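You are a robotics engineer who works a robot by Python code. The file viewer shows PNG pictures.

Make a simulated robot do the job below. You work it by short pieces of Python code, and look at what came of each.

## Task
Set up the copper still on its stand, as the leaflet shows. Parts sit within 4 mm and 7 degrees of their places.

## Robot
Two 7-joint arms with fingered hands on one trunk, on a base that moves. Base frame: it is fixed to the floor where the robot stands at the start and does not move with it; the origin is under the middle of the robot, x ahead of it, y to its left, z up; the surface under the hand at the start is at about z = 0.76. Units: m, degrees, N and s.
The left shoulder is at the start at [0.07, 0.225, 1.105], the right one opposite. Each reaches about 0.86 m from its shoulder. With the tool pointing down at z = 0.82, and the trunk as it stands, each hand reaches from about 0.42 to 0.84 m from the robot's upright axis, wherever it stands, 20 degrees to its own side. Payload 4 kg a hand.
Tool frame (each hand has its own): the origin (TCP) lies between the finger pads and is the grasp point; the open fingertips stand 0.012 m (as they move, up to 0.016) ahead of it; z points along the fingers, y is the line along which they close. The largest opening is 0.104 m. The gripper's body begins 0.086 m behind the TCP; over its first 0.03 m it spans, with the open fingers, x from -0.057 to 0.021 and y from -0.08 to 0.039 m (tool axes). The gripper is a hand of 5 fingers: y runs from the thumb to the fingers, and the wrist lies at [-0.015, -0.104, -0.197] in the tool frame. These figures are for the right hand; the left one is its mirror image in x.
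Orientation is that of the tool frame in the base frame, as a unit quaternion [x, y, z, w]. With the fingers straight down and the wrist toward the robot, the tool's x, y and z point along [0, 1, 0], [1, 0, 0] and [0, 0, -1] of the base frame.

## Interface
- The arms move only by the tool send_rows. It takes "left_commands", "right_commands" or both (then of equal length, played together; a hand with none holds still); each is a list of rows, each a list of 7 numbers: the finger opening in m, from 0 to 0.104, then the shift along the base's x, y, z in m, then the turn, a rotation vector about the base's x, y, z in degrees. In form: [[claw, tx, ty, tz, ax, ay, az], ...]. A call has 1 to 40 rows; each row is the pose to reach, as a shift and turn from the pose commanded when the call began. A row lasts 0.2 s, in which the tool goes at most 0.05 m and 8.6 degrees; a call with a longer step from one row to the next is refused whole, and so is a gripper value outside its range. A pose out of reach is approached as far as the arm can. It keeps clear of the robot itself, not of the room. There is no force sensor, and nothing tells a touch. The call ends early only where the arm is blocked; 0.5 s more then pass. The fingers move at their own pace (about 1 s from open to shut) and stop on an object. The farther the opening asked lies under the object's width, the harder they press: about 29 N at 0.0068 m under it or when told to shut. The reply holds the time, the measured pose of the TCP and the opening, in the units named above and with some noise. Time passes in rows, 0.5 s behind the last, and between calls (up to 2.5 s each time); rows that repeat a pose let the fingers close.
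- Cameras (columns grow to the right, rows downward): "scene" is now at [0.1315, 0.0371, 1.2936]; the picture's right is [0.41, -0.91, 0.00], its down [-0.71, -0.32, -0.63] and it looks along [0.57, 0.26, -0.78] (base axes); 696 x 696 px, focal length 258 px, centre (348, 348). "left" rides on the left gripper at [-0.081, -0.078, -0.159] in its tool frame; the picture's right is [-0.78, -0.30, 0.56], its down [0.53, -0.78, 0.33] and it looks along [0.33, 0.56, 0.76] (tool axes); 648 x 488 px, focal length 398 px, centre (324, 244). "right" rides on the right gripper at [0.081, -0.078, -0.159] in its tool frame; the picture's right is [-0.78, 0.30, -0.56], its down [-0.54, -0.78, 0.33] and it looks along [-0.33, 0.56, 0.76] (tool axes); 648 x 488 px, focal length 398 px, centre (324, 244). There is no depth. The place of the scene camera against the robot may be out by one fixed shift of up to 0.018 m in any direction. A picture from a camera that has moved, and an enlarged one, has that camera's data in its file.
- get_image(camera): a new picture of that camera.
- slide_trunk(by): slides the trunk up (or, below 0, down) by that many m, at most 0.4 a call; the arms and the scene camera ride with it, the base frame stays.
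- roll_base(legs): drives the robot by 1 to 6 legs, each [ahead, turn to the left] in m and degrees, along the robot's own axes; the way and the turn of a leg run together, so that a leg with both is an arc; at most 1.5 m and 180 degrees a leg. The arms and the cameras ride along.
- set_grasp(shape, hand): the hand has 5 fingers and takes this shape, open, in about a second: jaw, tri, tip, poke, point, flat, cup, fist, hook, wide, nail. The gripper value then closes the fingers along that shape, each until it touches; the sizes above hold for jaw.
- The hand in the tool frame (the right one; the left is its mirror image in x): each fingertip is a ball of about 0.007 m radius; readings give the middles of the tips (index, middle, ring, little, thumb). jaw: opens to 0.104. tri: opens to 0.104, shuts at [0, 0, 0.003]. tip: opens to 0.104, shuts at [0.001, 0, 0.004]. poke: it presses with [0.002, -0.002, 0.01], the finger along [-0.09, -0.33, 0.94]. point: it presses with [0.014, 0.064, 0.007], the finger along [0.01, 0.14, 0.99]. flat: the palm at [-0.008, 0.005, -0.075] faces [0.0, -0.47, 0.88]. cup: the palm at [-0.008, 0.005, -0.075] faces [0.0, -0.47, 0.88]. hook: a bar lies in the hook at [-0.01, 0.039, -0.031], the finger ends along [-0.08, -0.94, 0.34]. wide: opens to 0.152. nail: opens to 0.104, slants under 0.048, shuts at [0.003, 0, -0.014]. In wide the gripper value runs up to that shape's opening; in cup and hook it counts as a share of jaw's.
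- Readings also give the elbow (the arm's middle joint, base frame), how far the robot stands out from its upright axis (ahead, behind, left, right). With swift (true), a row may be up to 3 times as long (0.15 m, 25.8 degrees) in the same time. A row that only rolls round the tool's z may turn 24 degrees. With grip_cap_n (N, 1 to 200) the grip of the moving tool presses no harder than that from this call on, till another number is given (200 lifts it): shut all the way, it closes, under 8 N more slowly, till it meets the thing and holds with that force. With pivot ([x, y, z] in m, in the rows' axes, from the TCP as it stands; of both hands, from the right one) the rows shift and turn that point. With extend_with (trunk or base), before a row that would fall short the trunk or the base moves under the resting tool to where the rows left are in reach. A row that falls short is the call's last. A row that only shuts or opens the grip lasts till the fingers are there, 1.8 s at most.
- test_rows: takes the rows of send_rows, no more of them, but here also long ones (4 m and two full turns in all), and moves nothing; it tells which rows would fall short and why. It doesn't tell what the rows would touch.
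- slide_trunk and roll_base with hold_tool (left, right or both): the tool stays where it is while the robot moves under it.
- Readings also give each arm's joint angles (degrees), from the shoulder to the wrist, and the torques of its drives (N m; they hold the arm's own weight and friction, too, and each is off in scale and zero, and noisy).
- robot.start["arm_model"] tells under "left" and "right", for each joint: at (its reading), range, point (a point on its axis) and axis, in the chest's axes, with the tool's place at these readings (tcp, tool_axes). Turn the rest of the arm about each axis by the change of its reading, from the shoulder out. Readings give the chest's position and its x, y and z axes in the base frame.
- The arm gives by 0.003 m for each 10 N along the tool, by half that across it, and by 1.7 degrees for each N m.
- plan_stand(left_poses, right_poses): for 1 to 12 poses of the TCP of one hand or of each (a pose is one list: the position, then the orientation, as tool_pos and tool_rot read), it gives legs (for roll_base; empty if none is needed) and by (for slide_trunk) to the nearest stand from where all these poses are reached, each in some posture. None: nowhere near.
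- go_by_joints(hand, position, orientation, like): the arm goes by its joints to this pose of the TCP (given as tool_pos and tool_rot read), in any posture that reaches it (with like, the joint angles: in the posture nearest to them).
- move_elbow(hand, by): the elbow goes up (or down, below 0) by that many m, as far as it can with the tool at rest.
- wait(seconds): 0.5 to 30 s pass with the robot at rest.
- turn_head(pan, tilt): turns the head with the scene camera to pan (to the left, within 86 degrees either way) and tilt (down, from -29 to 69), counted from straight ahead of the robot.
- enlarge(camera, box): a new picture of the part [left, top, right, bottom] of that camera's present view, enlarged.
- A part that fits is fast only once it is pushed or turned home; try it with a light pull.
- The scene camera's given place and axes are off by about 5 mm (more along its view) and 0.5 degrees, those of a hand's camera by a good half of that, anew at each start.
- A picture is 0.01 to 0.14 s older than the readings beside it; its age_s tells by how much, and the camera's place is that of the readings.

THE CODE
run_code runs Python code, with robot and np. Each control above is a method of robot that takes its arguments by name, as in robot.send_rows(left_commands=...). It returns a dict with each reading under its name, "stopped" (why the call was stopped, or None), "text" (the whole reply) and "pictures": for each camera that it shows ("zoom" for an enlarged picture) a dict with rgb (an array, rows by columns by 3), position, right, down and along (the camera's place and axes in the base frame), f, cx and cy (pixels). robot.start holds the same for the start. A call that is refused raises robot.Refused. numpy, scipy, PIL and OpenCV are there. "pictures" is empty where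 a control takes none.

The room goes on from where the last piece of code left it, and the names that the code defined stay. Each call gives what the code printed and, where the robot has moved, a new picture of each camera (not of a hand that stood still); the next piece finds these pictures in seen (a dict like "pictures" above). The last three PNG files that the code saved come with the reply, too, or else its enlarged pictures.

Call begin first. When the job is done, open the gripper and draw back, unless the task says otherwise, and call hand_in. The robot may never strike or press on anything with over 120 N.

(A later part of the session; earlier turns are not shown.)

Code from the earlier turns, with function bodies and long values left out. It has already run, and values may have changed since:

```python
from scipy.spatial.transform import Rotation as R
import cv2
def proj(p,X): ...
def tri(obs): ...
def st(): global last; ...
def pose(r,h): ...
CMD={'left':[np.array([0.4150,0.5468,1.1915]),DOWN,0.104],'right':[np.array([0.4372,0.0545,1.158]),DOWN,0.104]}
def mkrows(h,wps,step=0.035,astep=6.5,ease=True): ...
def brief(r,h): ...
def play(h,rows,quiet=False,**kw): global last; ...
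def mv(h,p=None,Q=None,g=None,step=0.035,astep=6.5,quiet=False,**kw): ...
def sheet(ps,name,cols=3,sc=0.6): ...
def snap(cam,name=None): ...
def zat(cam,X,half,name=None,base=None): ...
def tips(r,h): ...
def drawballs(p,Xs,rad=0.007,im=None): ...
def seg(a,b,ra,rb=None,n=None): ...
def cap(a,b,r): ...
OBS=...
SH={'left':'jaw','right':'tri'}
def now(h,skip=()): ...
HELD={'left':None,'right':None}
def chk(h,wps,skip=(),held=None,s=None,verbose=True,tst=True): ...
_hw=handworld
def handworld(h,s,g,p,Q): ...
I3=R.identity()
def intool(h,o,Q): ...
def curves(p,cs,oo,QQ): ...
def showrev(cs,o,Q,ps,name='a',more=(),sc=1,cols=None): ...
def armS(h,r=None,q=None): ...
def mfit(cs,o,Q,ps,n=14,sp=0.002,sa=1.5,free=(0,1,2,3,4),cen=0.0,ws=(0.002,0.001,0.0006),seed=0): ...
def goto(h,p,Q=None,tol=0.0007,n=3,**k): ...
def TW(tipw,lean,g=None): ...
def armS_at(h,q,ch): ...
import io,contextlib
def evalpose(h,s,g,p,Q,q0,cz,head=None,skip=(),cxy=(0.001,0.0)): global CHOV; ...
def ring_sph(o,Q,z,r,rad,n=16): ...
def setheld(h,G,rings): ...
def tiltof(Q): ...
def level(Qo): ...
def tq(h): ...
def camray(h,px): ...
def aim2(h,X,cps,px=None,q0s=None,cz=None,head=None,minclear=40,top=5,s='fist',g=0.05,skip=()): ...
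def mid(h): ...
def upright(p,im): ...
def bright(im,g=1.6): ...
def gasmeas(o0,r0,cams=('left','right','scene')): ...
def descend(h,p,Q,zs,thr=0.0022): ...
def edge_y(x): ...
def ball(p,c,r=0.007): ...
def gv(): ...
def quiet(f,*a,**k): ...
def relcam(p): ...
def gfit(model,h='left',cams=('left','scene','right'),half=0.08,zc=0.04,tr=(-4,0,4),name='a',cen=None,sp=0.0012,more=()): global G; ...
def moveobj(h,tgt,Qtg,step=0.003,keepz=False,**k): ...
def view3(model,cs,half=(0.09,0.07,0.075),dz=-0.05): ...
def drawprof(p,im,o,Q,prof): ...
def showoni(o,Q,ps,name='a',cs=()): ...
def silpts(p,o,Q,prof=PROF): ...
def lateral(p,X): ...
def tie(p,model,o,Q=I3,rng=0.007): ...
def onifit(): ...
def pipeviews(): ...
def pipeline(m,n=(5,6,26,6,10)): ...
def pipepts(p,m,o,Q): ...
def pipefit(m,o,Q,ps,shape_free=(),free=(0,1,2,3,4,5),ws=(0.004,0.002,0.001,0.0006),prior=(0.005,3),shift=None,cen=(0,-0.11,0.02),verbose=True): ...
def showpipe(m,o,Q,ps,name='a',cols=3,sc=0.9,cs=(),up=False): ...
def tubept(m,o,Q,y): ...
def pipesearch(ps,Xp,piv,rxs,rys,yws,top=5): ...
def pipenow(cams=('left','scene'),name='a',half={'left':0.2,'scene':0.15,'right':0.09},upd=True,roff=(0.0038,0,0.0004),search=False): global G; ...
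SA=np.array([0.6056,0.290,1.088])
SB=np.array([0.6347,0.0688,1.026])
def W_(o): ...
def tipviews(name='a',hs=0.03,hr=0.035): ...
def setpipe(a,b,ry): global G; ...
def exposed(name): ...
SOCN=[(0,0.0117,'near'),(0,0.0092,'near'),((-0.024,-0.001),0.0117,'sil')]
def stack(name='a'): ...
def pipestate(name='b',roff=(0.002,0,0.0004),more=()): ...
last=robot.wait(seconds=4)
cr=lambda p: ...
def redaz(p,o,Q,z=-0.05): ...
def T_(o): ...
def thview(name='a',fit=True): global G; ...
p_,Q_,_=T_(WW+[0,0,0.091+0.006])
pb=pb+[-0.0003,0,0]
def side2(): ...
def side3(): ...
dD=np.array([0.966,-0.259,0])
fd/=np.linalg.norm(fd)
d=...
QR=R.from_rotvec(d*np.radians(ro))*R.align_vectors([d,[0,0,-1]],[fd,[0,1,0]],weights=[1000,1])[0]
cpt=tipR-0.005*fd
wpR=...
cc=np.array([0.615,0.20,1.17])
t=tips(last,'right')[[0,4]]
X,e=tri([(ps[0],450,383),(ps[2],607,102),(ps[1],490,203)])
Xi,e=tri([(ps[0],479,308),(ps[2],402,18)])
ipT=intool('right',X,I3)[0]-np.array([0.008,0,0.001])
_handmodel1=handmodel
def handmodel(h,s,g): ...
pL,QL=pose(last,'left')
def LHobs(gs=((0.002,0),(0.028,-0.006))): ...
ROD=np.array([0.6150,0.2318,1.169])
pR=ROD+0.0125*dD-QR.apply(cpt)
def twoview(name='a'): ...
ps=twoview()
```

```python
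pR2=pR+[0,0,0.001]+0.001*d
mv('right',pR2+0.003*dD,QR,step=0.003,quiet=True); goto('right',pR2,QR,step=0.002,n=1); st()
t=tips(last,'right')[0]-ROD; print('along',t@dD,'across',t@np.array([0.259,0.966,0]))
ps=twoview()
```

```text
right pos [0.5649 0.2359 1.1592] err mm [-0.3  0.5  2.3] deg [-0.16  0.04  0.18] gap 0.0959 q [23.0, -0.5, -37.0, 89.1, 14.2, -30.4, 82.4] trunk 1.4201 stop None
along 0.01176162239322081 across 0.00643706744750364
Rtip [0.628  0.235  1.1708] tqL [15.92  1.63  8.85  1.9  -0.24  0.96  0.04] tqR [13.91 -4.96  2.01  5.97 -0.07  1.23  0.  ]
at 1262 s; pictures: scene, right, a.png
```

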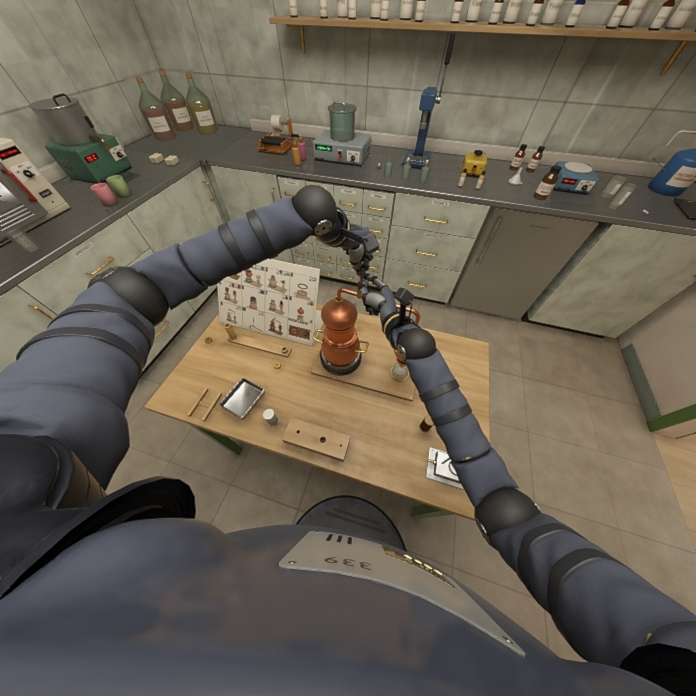

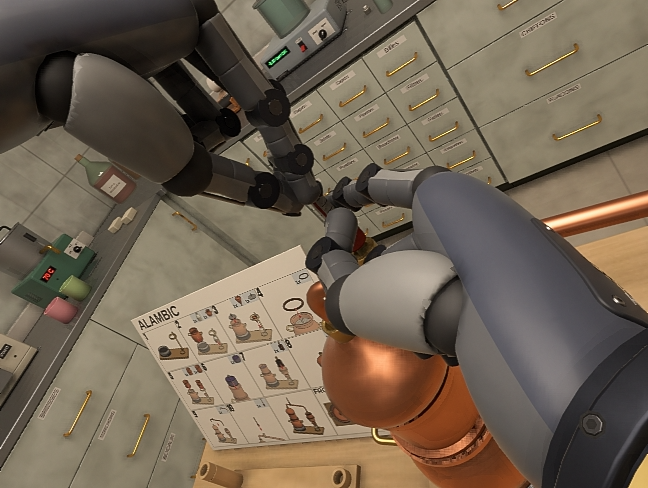

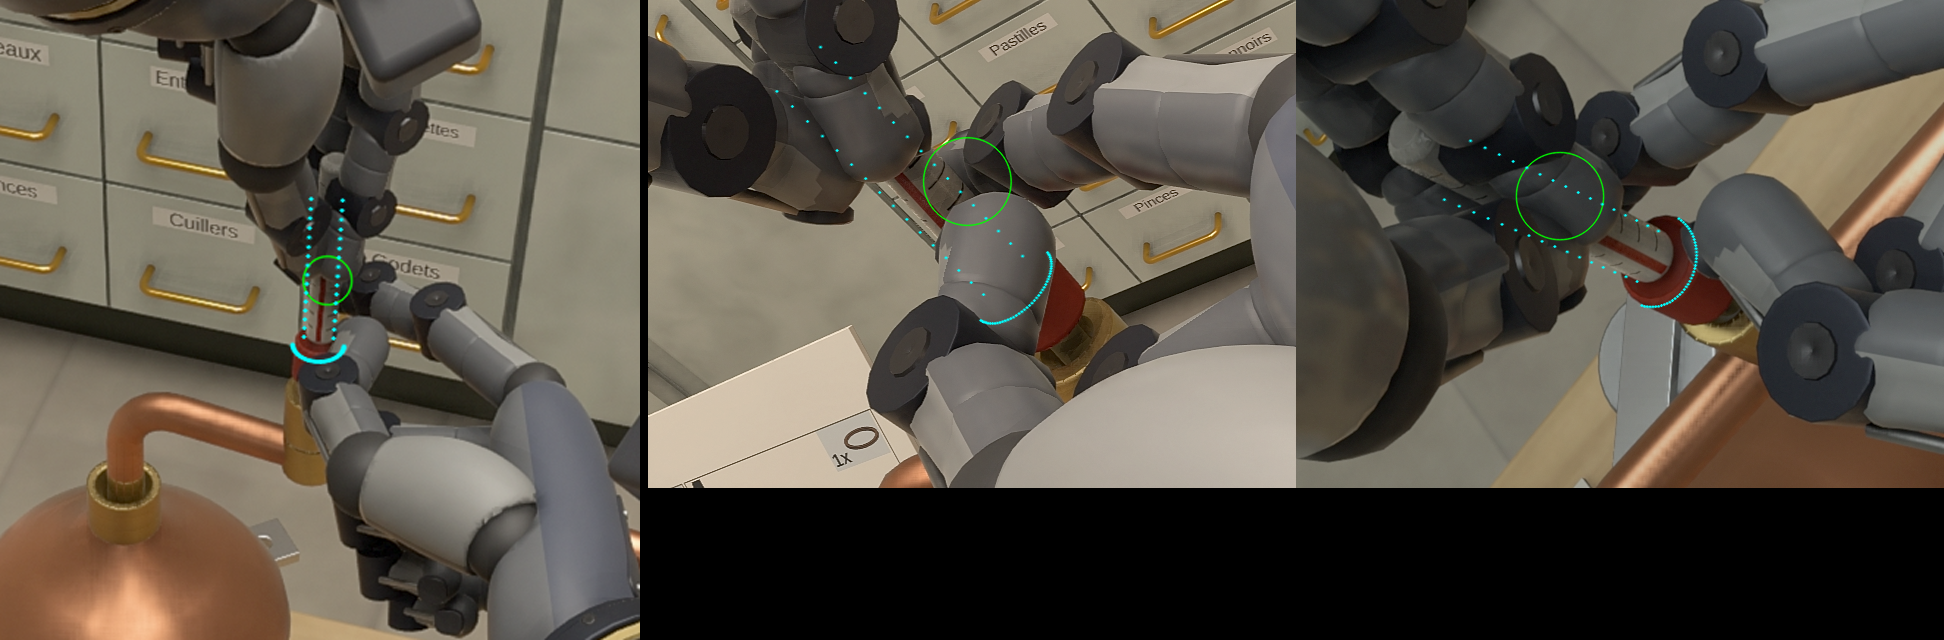

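```python
def lrow(dz,g): return (pb+[0,0,dz],Q_,g)
play('left',[lrow(-0.0225,0.0),lrow(-0.0235,0.0),lrow(-0.0245,0.004),lrow(-0.0255,0.0075),lrow(-0.0262,0.011)]); st()
print(last['left_fingertips'],last['right_fingertips'][0])
ps=twoview()
```

```text
left pos [0.6074 0.2334 1.1959] err mm [-1.5 -0.5 -0. ] deg [ 0.14 -0.19 -0.09] gap 0.0131 q [67.5, 38.5, -64.7, 95.1, 52.1, -65.0, 28.9] trunk 1.4201 stop None
[[-0.0089, 0.0126, 0.0048], [0.0095, 0.0131, 0.0038], [0.0253, -0.0078, -0.0548], [0.0357, -0.0077, -0.0618], [-0.0009, -0.0134, 0.0028]] [0.0142, 0.0619, 0.0]
Rtip [0.6285 0.234  1.1702] tqL [15.91  1.79  8.93  1.69 -0.57  1.1   0.01] tqR [13.54 -6.48  0.8   6.26  0.2   1.29 -0.1 ]
at 1264 s; pictures: scene, left, a.png
```

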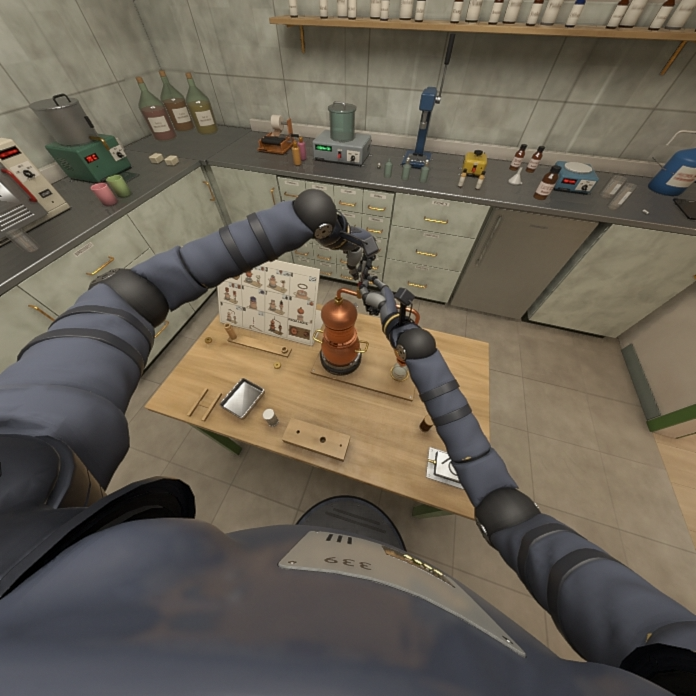

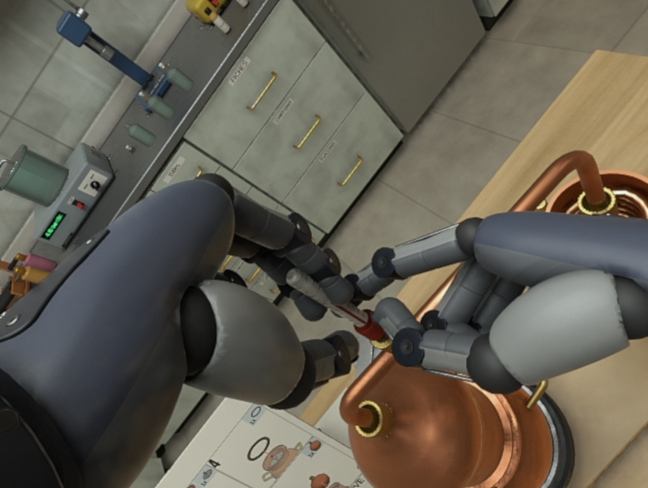

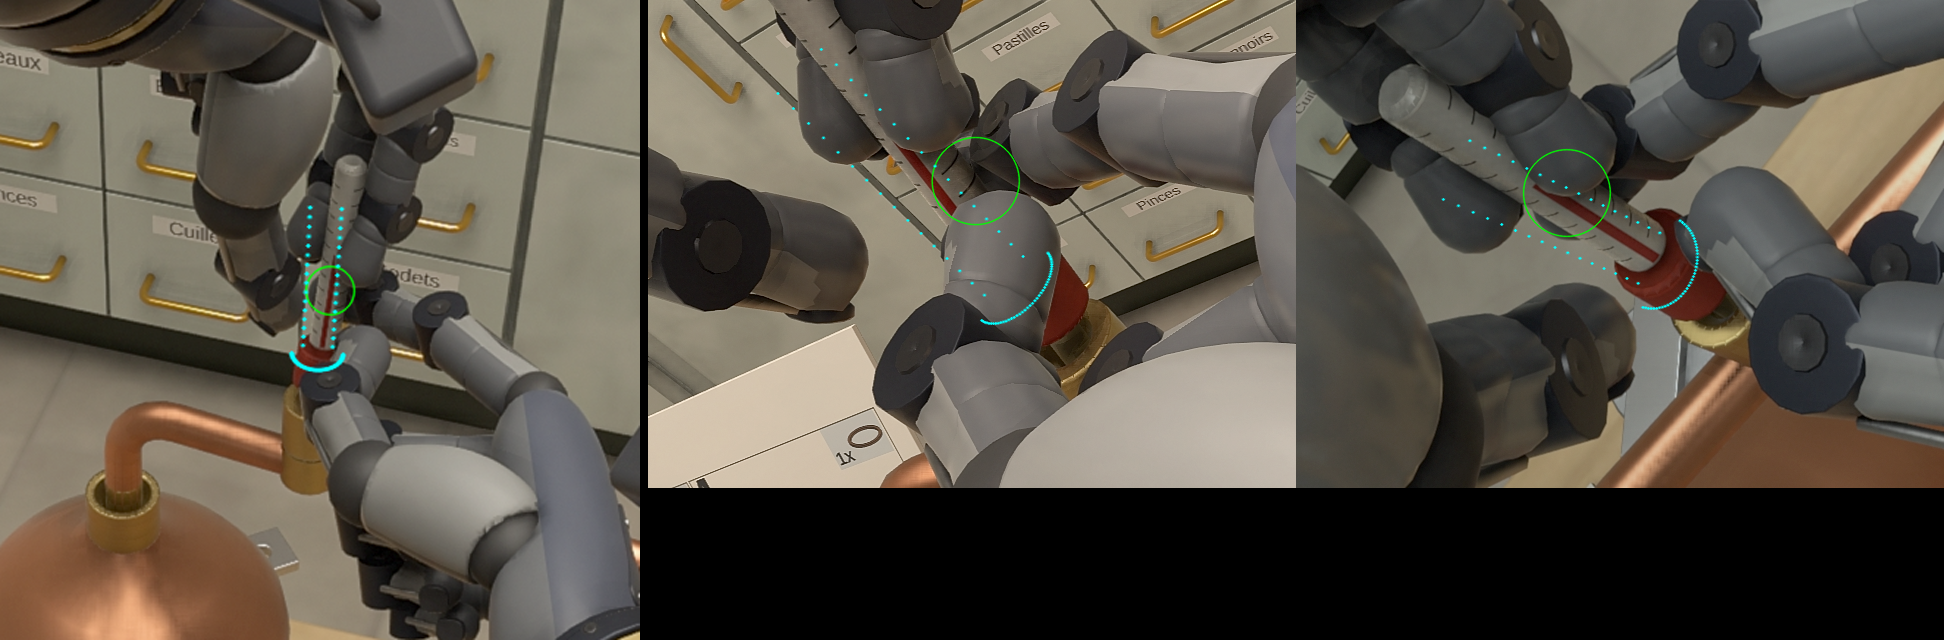

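```python
THM2=[((-0.056,-0.004),0.0043,'sil'),((-0.074,-0.064),0.0075,'sil')]
def rodfit(ps,o0=None,name='b'):
    best=[]
    for tx in (-3,0,3,6,9):
        for ty in (-3,0,3):
            Qs=R.from_rotvec(np.radians([-ty,tx,0])); c=np.array([0.6155,0.2316,1.17]) if o0 is None else o0
            b=io.StringIO()
            with contextlib.redirect_stdout(b): r_=mfit(THM2,c+Qs.apply([0,0,0.052]),Qs,ps,sp=0.001,sa=1,n=2,cen=-0.052,free=(0,1,3,4))
            best.append((float(b.getvalue().split()[0]),r_[0],r_[1]))
    best.sort(key=lambda r:-r[0]); s,o,Q=best[0]; print([round(b[0],2) for b in best[:4]],'top',o,'tilt',tiltof(Q),'at well top',o+Q.apply([0,0,-0.081]))
    showrev(THM2,o,Q,ps,name,sc=1.2); return o,Q
o7,Q7=rodfit(ps)
print('rod in left tool at ball level',intool('left',o7+Q7.apply([0,0,-0.028]),I3)[0])
s_=[zat('scene',SA,0.03),zat('scene',SB,0.03)]
for p,S_ in zip(s_,(np.array([0.605,0.2922,1.0885]),np.array([0.6346,0.0692,1.026]))): print(quiet(mfit,SOCN[:2]+[((-0.016,-0.001),0.0117,'sil')],S_,I3,[p],8,0.001,0.5,(0,1))[0])
```

```text
[5.2, 4.39, 4.32, 4.26] top [0.626  0.2296 1.2213] tilt [10.2 -0.7] at well top [0.6116 0.2306 1.1416]
rod in left tool at ball level [-0.0001  0.0137  0.0033]
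[0.6038 0.2911 1.0885]
Traceback (most recent call last):
  File "code287", line 15, in <module>
    for p,S_ in zip(s_,(np.array([0.605,0.2922,1.0885]),np.array([0.6346,0.0692,1.026]))): print(quiet(mfit,SOCN[:2]+[((-0.016,-0.001),0.0117,'sil')],S_,I3,[p],8,0.001,0.5,(0,1))[0])
                                                                                                 ~~~~~^^^^^^^^^^^^^^^^^^^^^^^^^^^^^^^^^^^^^^^^^^^^^^^^^^^^^^^^^^^^^^^^^^^^^^^^^^^^
  File "code155", line 7, in quiet
    with contextlib.redirect_stdout(io.StringIO()): return f(*a,**k)
                                                           ~^^^^^^^^
  File "code65", line 23, in mfit
    out.append((revscore2(cs,oo,QQ,ps),oo,QQ))
                ~~~~~~~~~^^^^^^^^^^^^^
  File "code65", line 16, in revscore2
    return np.concatenate(s).mean()
           ~~~~~~~~~~~~~~^^^
ValueError: need at least one array to concatenate
at 1264 s; pictures: b.png
```

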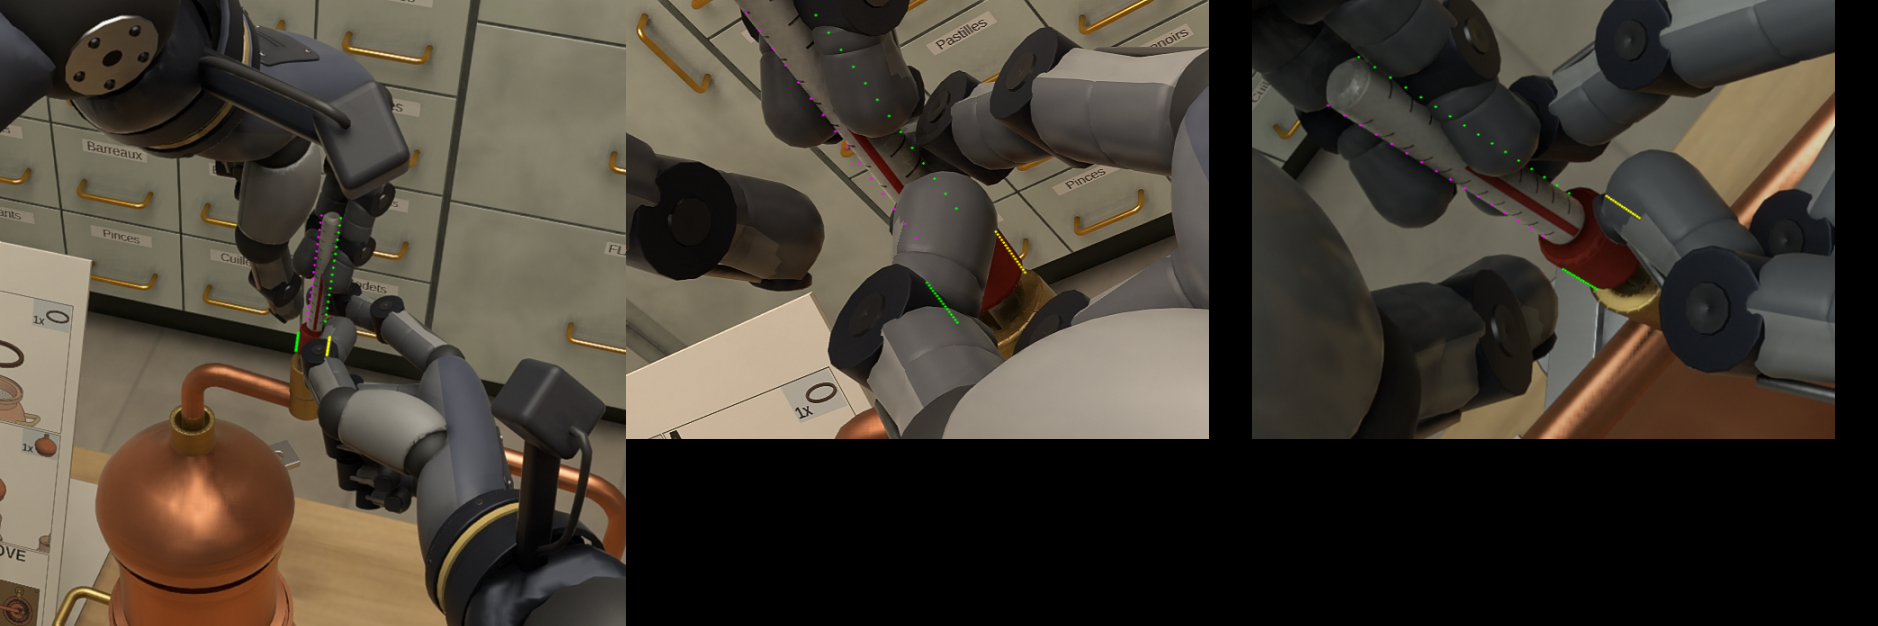

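```python
play('left',[lrow(-0.0268,0.0145),lrow(-0.0272,0.018)]); st()
print(last['left_fingertips'])
ps=twoview()
o7,Q7=rodfit(ps)
print('rod in left tool at ball level',intool('left',o7+Q7.apply([0,0,-0.028]),I3)[0])
```

```text
left pos [0.6086 0.2332 1.194 ] err mm [-0.3 -0.7 -0.9] deg [ 0.14 -0.19 -0.09] gap 0.0179 q [67.4, 38.3, -64.8, 94.8, 51.9, -64.8, 28.8] trunk 1.4201 stop None
[[-0.0092, 0.0163, 0.0036], [0.0082, 0.016, 0.0035], [0.0253, -0.0078, -0.0548], [0.0357, -0.0077, -0.0618], [0.0001, -0.0174, 0.0029]]
Rtip [0.6276 0.2333 1.1692] tqL [16.22  2.48  9.11  1.87 -0.38  0.91  0.01] tqR [13.81 -4.77  2.4   6.1  -0.06  1.16 -0.06]
[4.54, 4.52, 4.47, 4.46] top [0.6143 0.2337 1.2218] tilt [3.6 2.1] at well top [0.6092 0.2308 1.141 ]
rod in left tool at ball level [0.0006 0.0039 0.0006]
at 1266 s; pictures: scene, right, left, a.png, b.png
```

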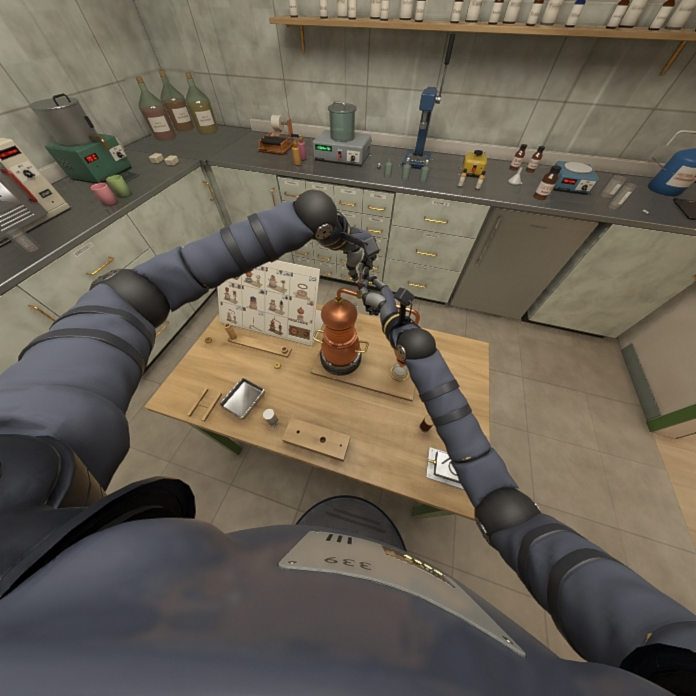

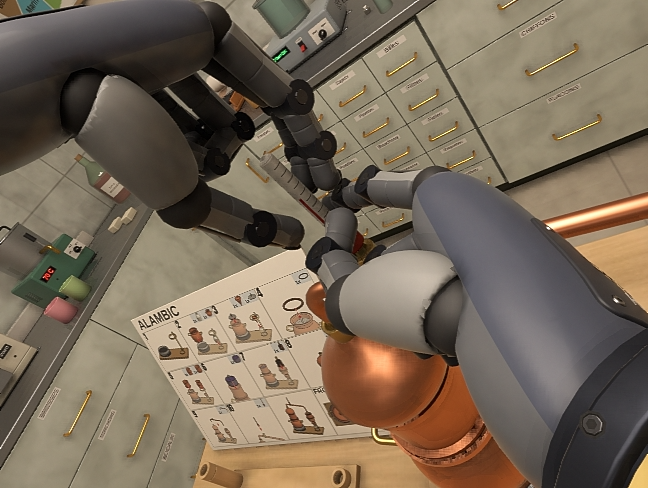

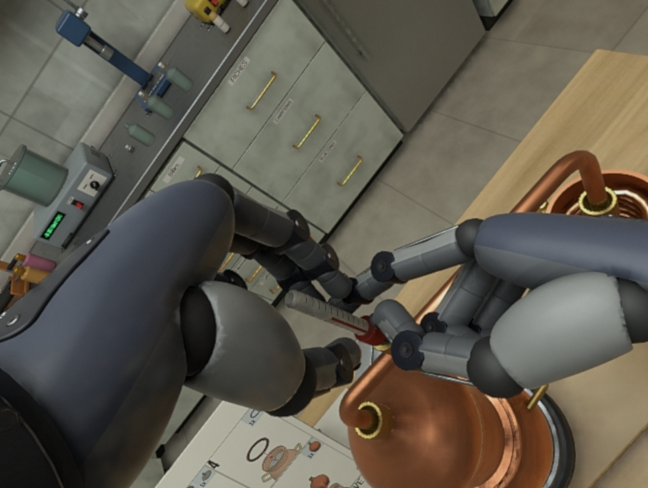

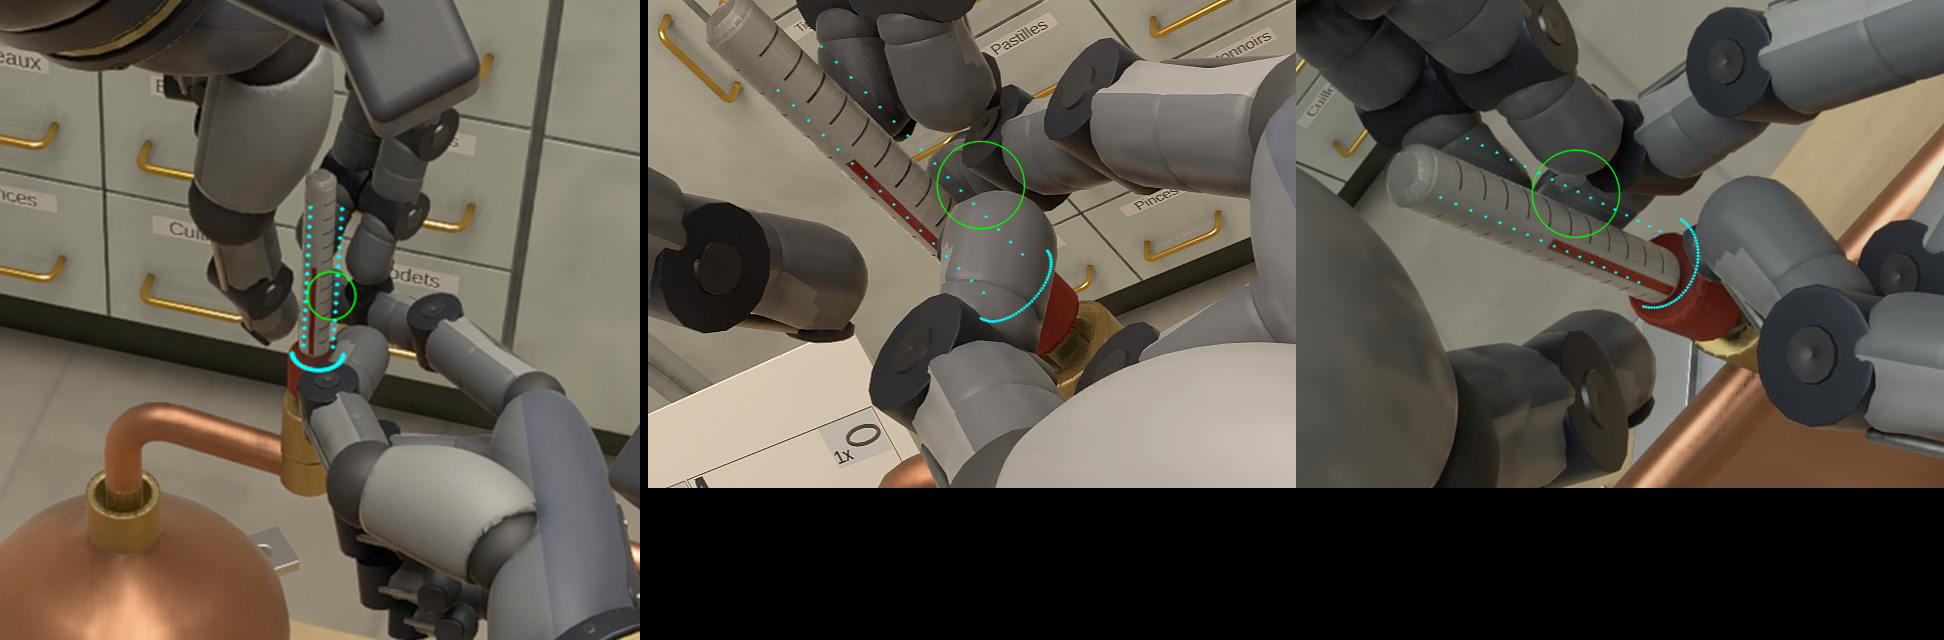

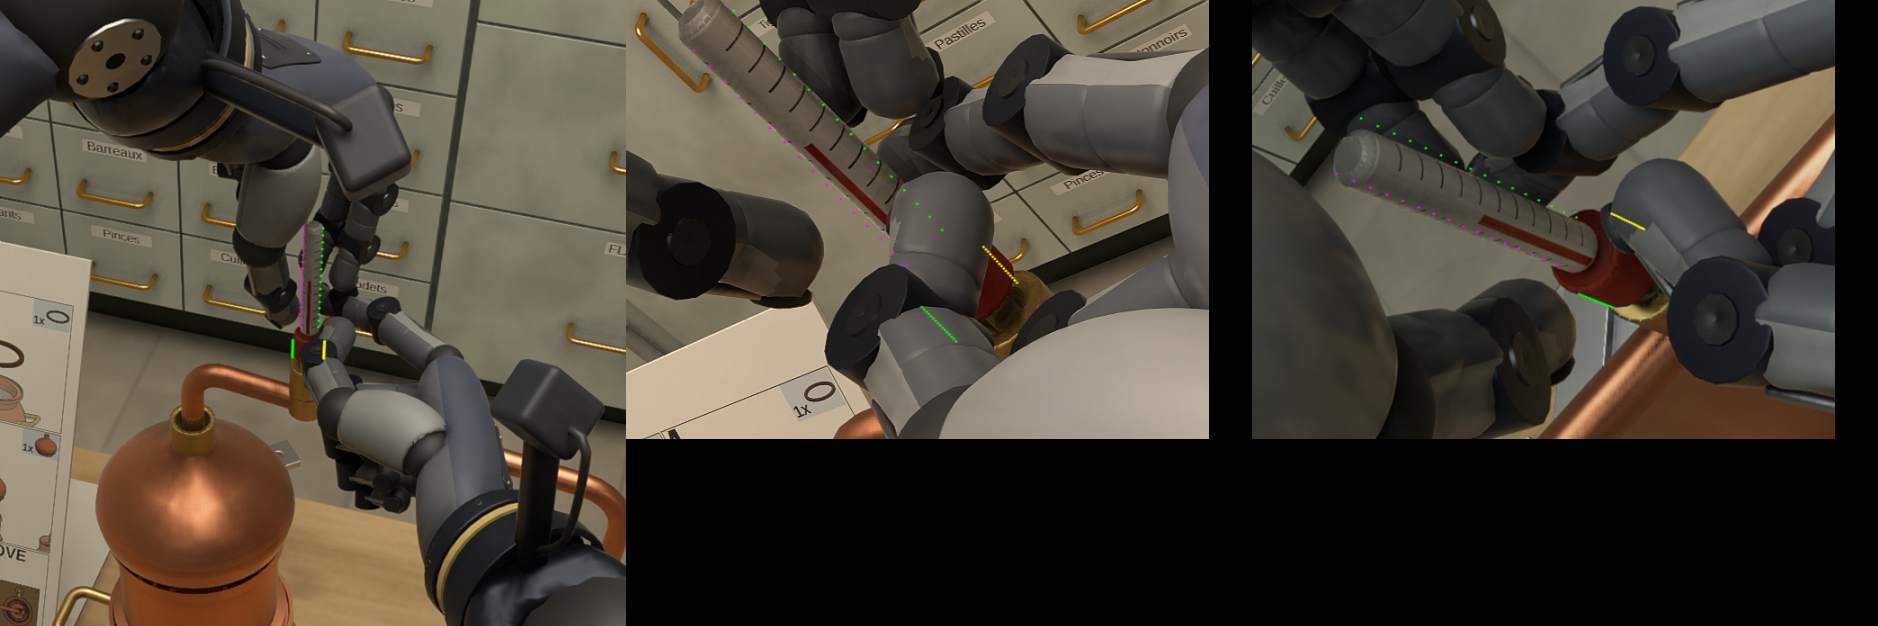

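```python
import inspect
ps=twoview('a')
a=[snap('scene'),snap('right'),snap('left')]
sheet(a,'b',cols=3,sc=0.95)
print(wpR)
```

```text
Rtip [0.6276 0.2333 1.1692] tqL [16.22  2.48  9.11  1.87 -0.38  0.91  0.01] tqR [13.81 -4.77  2.4   6.1  -0.06  1.16 -0.06]
[([0.51, -0.1, 1.17], Rotation.from_matrix(array([[ 0.856 , -0.3334,  0.3952],
                            [-0.2713,  0.3611,  0.8922],
                            [-0.4402, -0.8709,  0.2187]])), None), ([0.53, 0.02, 1.22], Rotation.from_matrix(array([[ 0.0509,  0.9968,  0.0622],
                            [ 0.2464, -0.0729,  0.9664],
                            [ 0.9678, -0.0339, -0.2493]])), None), (array([0.5624, 0.1649, 1.1801]), Rotation.from_matrix(array([[ 0.0509,  0.9968,  0.0622],
                            [ 0.2464, -0.0729,  0.9664],
                            [ 0.9678, -0.0339, -0.2493]])), None), (array([0.5766, 0.2314, 1.1581]), Rotation.from_matrix(array([[ 0.0509,  0.9968,  0.0622],
                            [ 0.2464, -0.0729,  0.9664],
                            [ 0.9678, -0.0339, -0.2493]])), None), (array([0.565 , 0.2345, 1.1581]), Rotation.from_matrix(array([[ 0.0509,  0.9968,  0.0622],
                            [ 0.2464, -0.0729,  0.9664],
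                            [ 0.9678, -0.0339, -0.2493]])), None)]
at 1266 s; pictures: a.png, b.png
```

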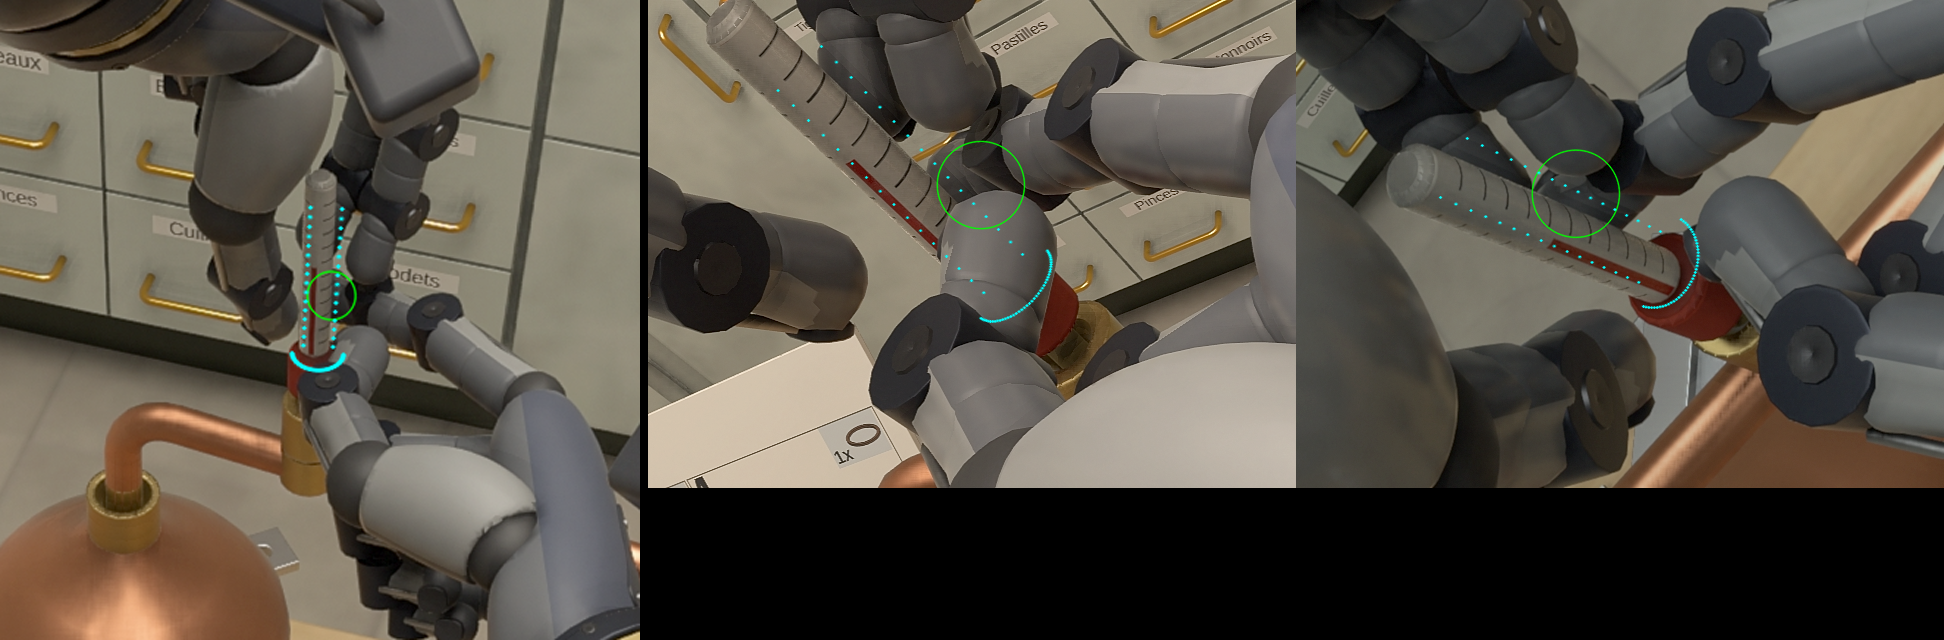

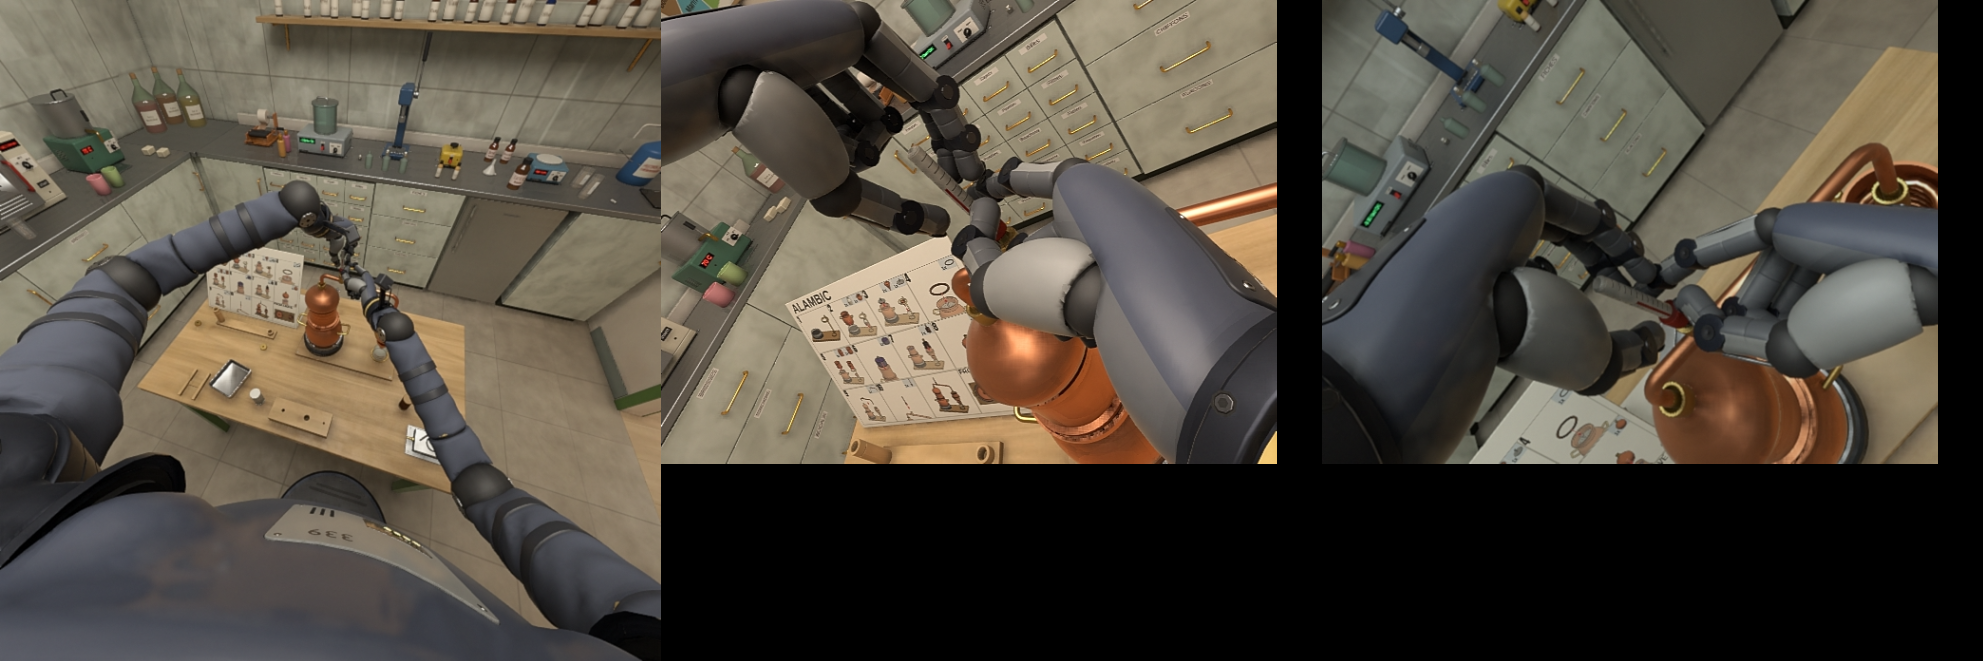

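```python
print(CMD['left'][0],CMD['left'][2])
HELD['left']=None
play('left',[lrow(-0.0252,0.018),lrow(-0.0222,0.018),lrow(-0.0192,0.018)],quiet=True)
play('left',[lrow(-0.0192,0.024),lrow(-0.0192,0.030),lrow(-0.0192,0.036)],quiet=True)
ps=twoview('a')
play('left',[lrow(dz,0.036) for dz in (-0.016,-0.011,-0.005,0.002,0.01,0.02,0.03,0.036)])
ps=twoview('b')
```

```text
[0.6089 0.2339 1.1949] 0.018
Rtip [0.6276 0.2333 1.1692] tqL [16.29  2.17  9.18  1.76 -0.38  0.93  0.01] tqR [13.66 -4.98  2.2   5.88 -0.06  1.14 -0.02]
left pos [0.6087 0.234  1.2572] err mm [-0.2  0.1 -0.9] deg [-0.02 -0.17 -0.1 ] gap 0.0333 q [73.8, 38.0, -62.8, 95.2, 57.1, -71.0, 27.9] trunk 1.4214 stop None
Rtip [0.6276 0.2333 1.1692] tqL [16.28  0.91  8.97  1.34 -0.35  0.81 -0.02] tqR [13.52 -5.35  2.19  6.17 -0.06  1.18 -0.04]
at 1270 s; pictures: scene, left, a.png, b.png
```

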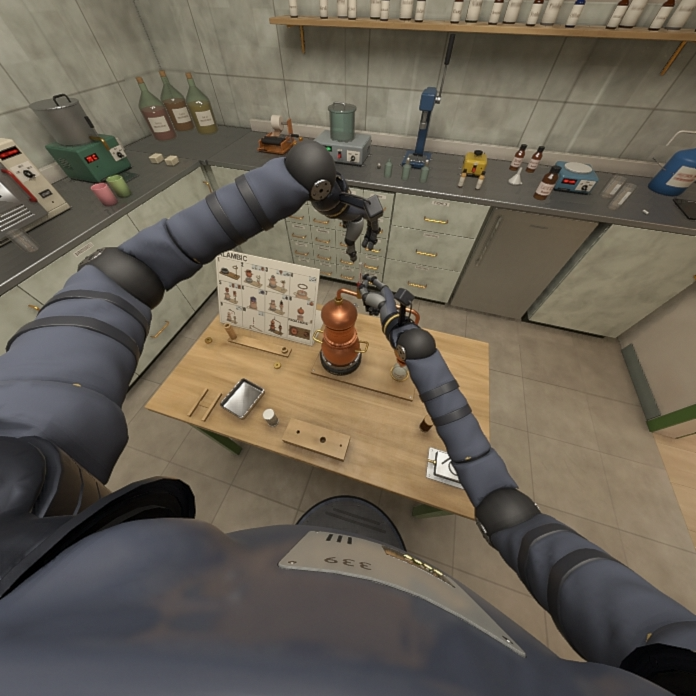

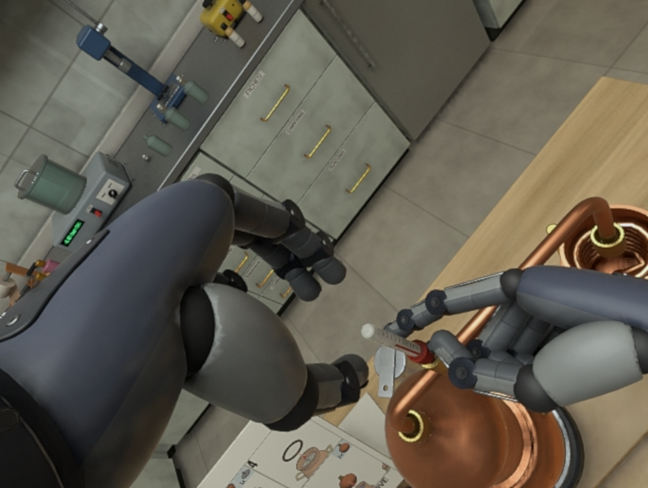

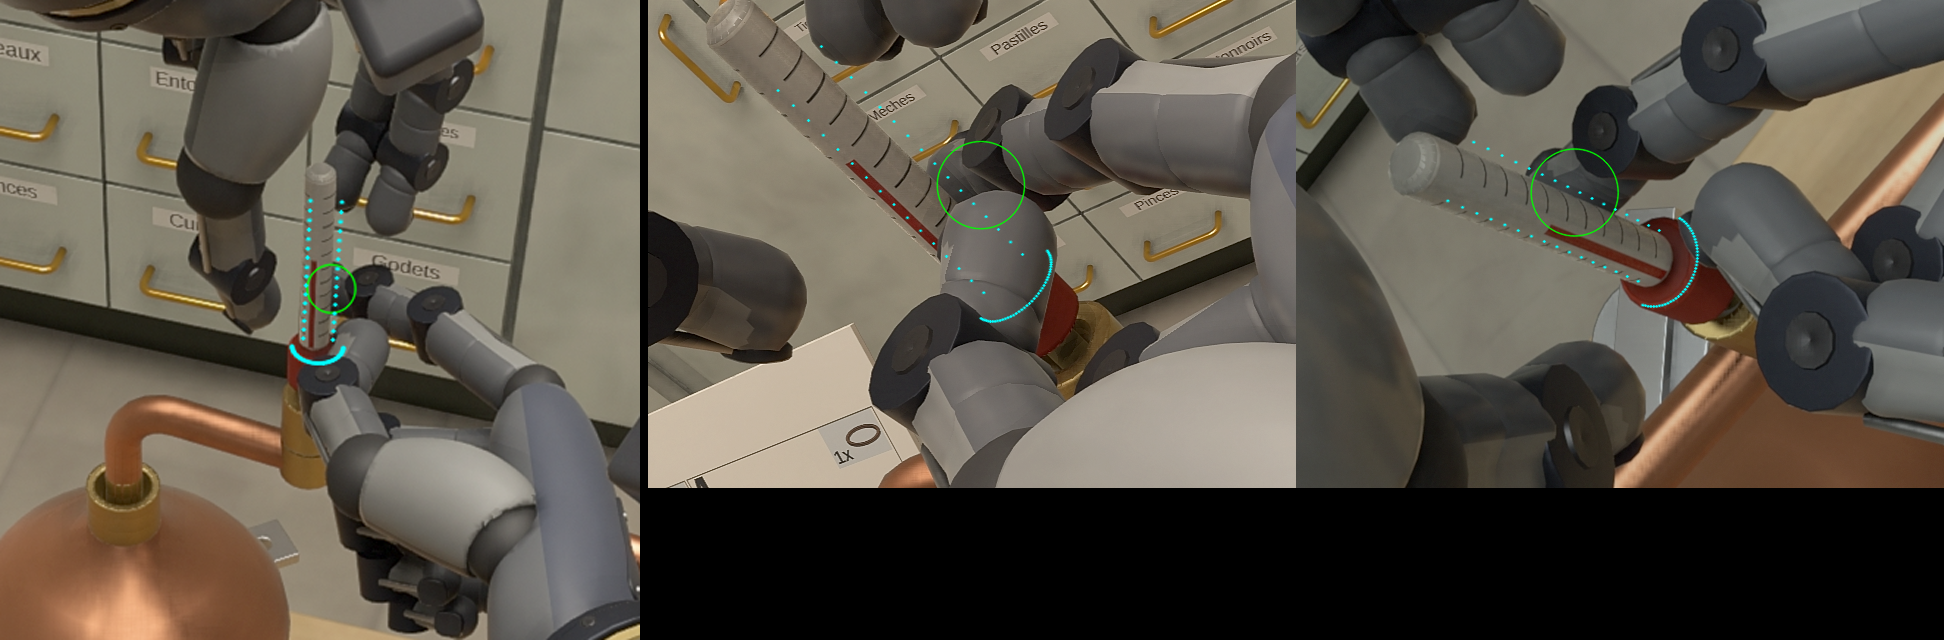

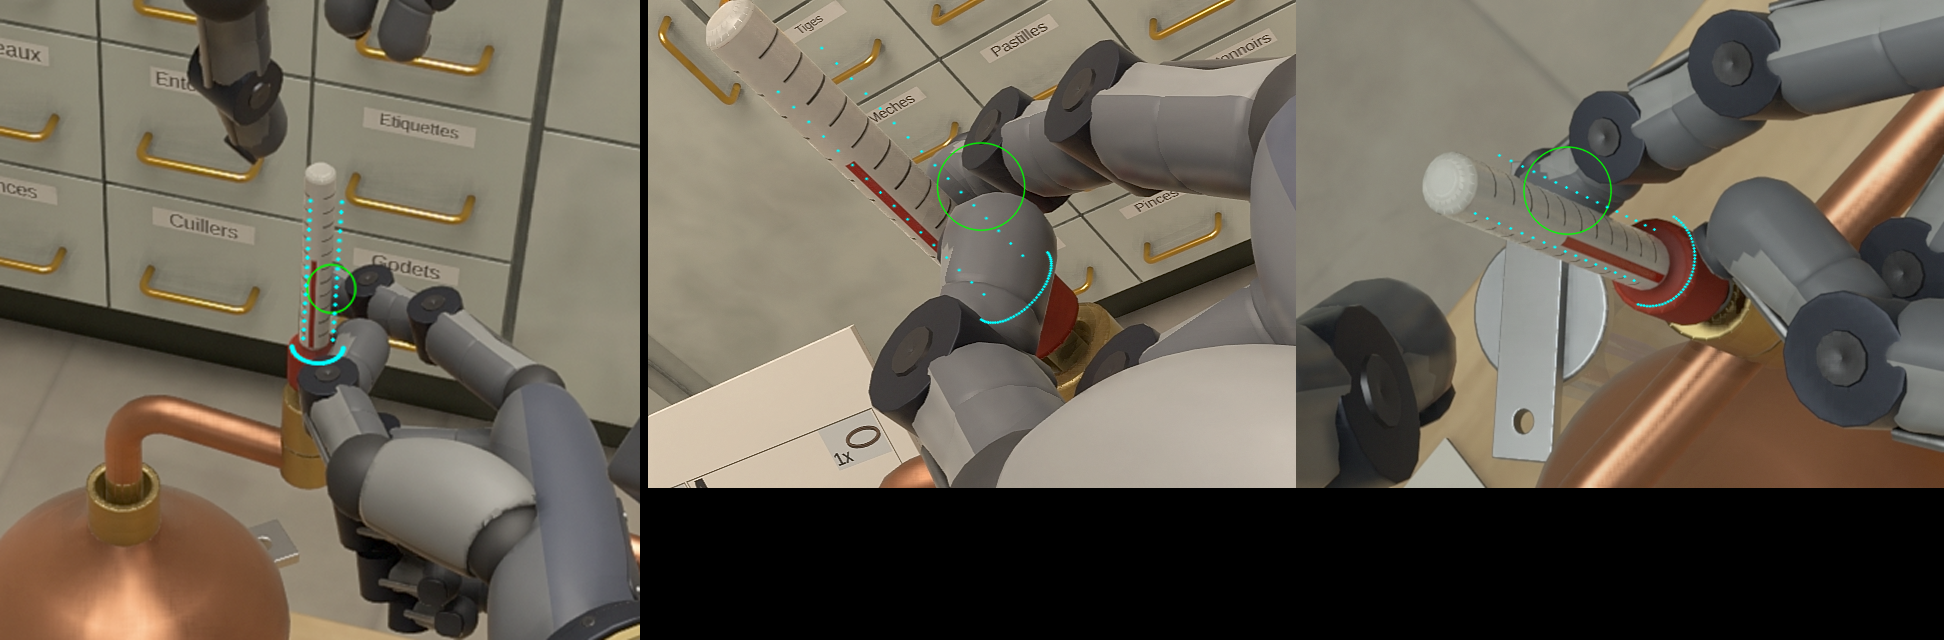

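```python
def handobs(h):
    p,Q=pose(last,h); S=np.r_[handworld(h,SH[h],CMD[h][2],p,Q),armS(h,q=np.array(last[h+'_joint angles']))]
    return [('cap',s[:3],s[:3]+1e-5,s[3]) for s in S]
OBS['LH']=handobs('left')
OBS['therm']=[('cap',np.array([0.611,0.231,1.145]),np.array([0.6143,0.2337,1.218]),0.0043),('cap',np.array([0.611,0.231,1.148]),np.array([0.6115,0.2313,1.155]),0.0078)]
print(len(OBS['LH']))
Qside=R.from_quat([-0.566,0.267,0.02,0.78]); pside=np.array([0.5175,-0.138,1.092])
back=[(pR2+0.008*dD,QR,None),(wpR[2][0],QR,None),(wpR[1][0],QR,None),(wpR[0][0],wpR[0][1],None),(pside,Qside,None)]
chk('right',back)
```

```text
120
[0.573 0.233 1.157] hand [(11, 'therm'), (16, 'pipe'), (61, 'LH')] arm [(154, 'pipe')] held [] ik 0.0 [ 24   0 -37  87  15 -29  82]
[0.562 0.165 1.18 ] hand [(15, 'therm'), (24, 'pipe'), (64, 'LH')] arm [(164, 'pipe')] held [] ik 0.0 [ 21  11 -35 101  22 -34  83]
[0.53 0.02 1.22] hand [(58, 'pipe'), (76, 'therm'), (80, 'LH')] arm [(192, 'fixture')] held [] ik 0.0 [ 13  36 -26 121  39 -34  85]
[ 0.51 -0.1   1.17] hand [(128, 'pipe'), (164, 'coil'), (165, 'cup')] arm [(252, 'fixture')] held [] ik 0.0 [  2  43  -5 107 105 -65 141]
[ 0.518 -0.138  1.092] hand [(139, 'fixture'), (178, 'cup'), (185, 'uring')] arm [(217, 'fixture')] held [] ik 0.0 [  0  40  -5  93 108 -70 125]
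every row is in reach
at 1270 s; pictures: scene
```

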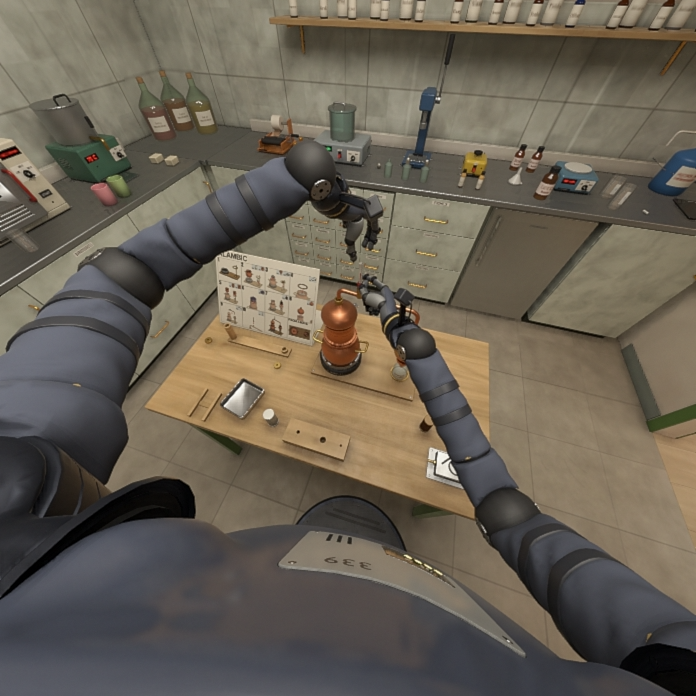

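```python
play('right',mkrows('right',back[:1],step=0.004),quiet=True)
play('right',mkrows('right',back[1:2],step=0.012),quiet=True)
play('right',mkrows('right',back[2:],step=0.035))
print(pose(last,'right')[0], last['chest position'])
ims=side2()+[side3()]
sheet(ims,'a',cols=4,sc=1)
o8,Q8=pipestate('b')
```

```text
right pos [ 0.5175 -0.1373  1.0937] err mm [0.  0.7 1.7] deg [ 0.19 -0.23  0.25] gap 0.0 q [0.2, 39.7, -4.9, 93.2, 107.8, -69.4, 125.3] trunk 1.4209 stop None
[ 0.5175 -0.1373  1.0937] [0.0004, 0.0006, 1.4209]
220 tips [0.6049 0.2913 1.071 ] [0.6357 0.0684 1.0094] well [0.6126 0.2316 1.1424] tilt [-0.4 -0.1]
219 tips [0.6049 0.2913 1.071 ] [0.6357 0.0684 1.0094] well [0.6126 0.2316 1.1424] tilt [-0.4 -0.1]
219 tips [0.6049 0.2913 1.071 ] [0.6357 0.0684 1.0094] well [0.6126 0.2316 1.1424] tilt [-0.4 -0.1]
at 1282 s; pictures: scene, right, a.png, b.png
```

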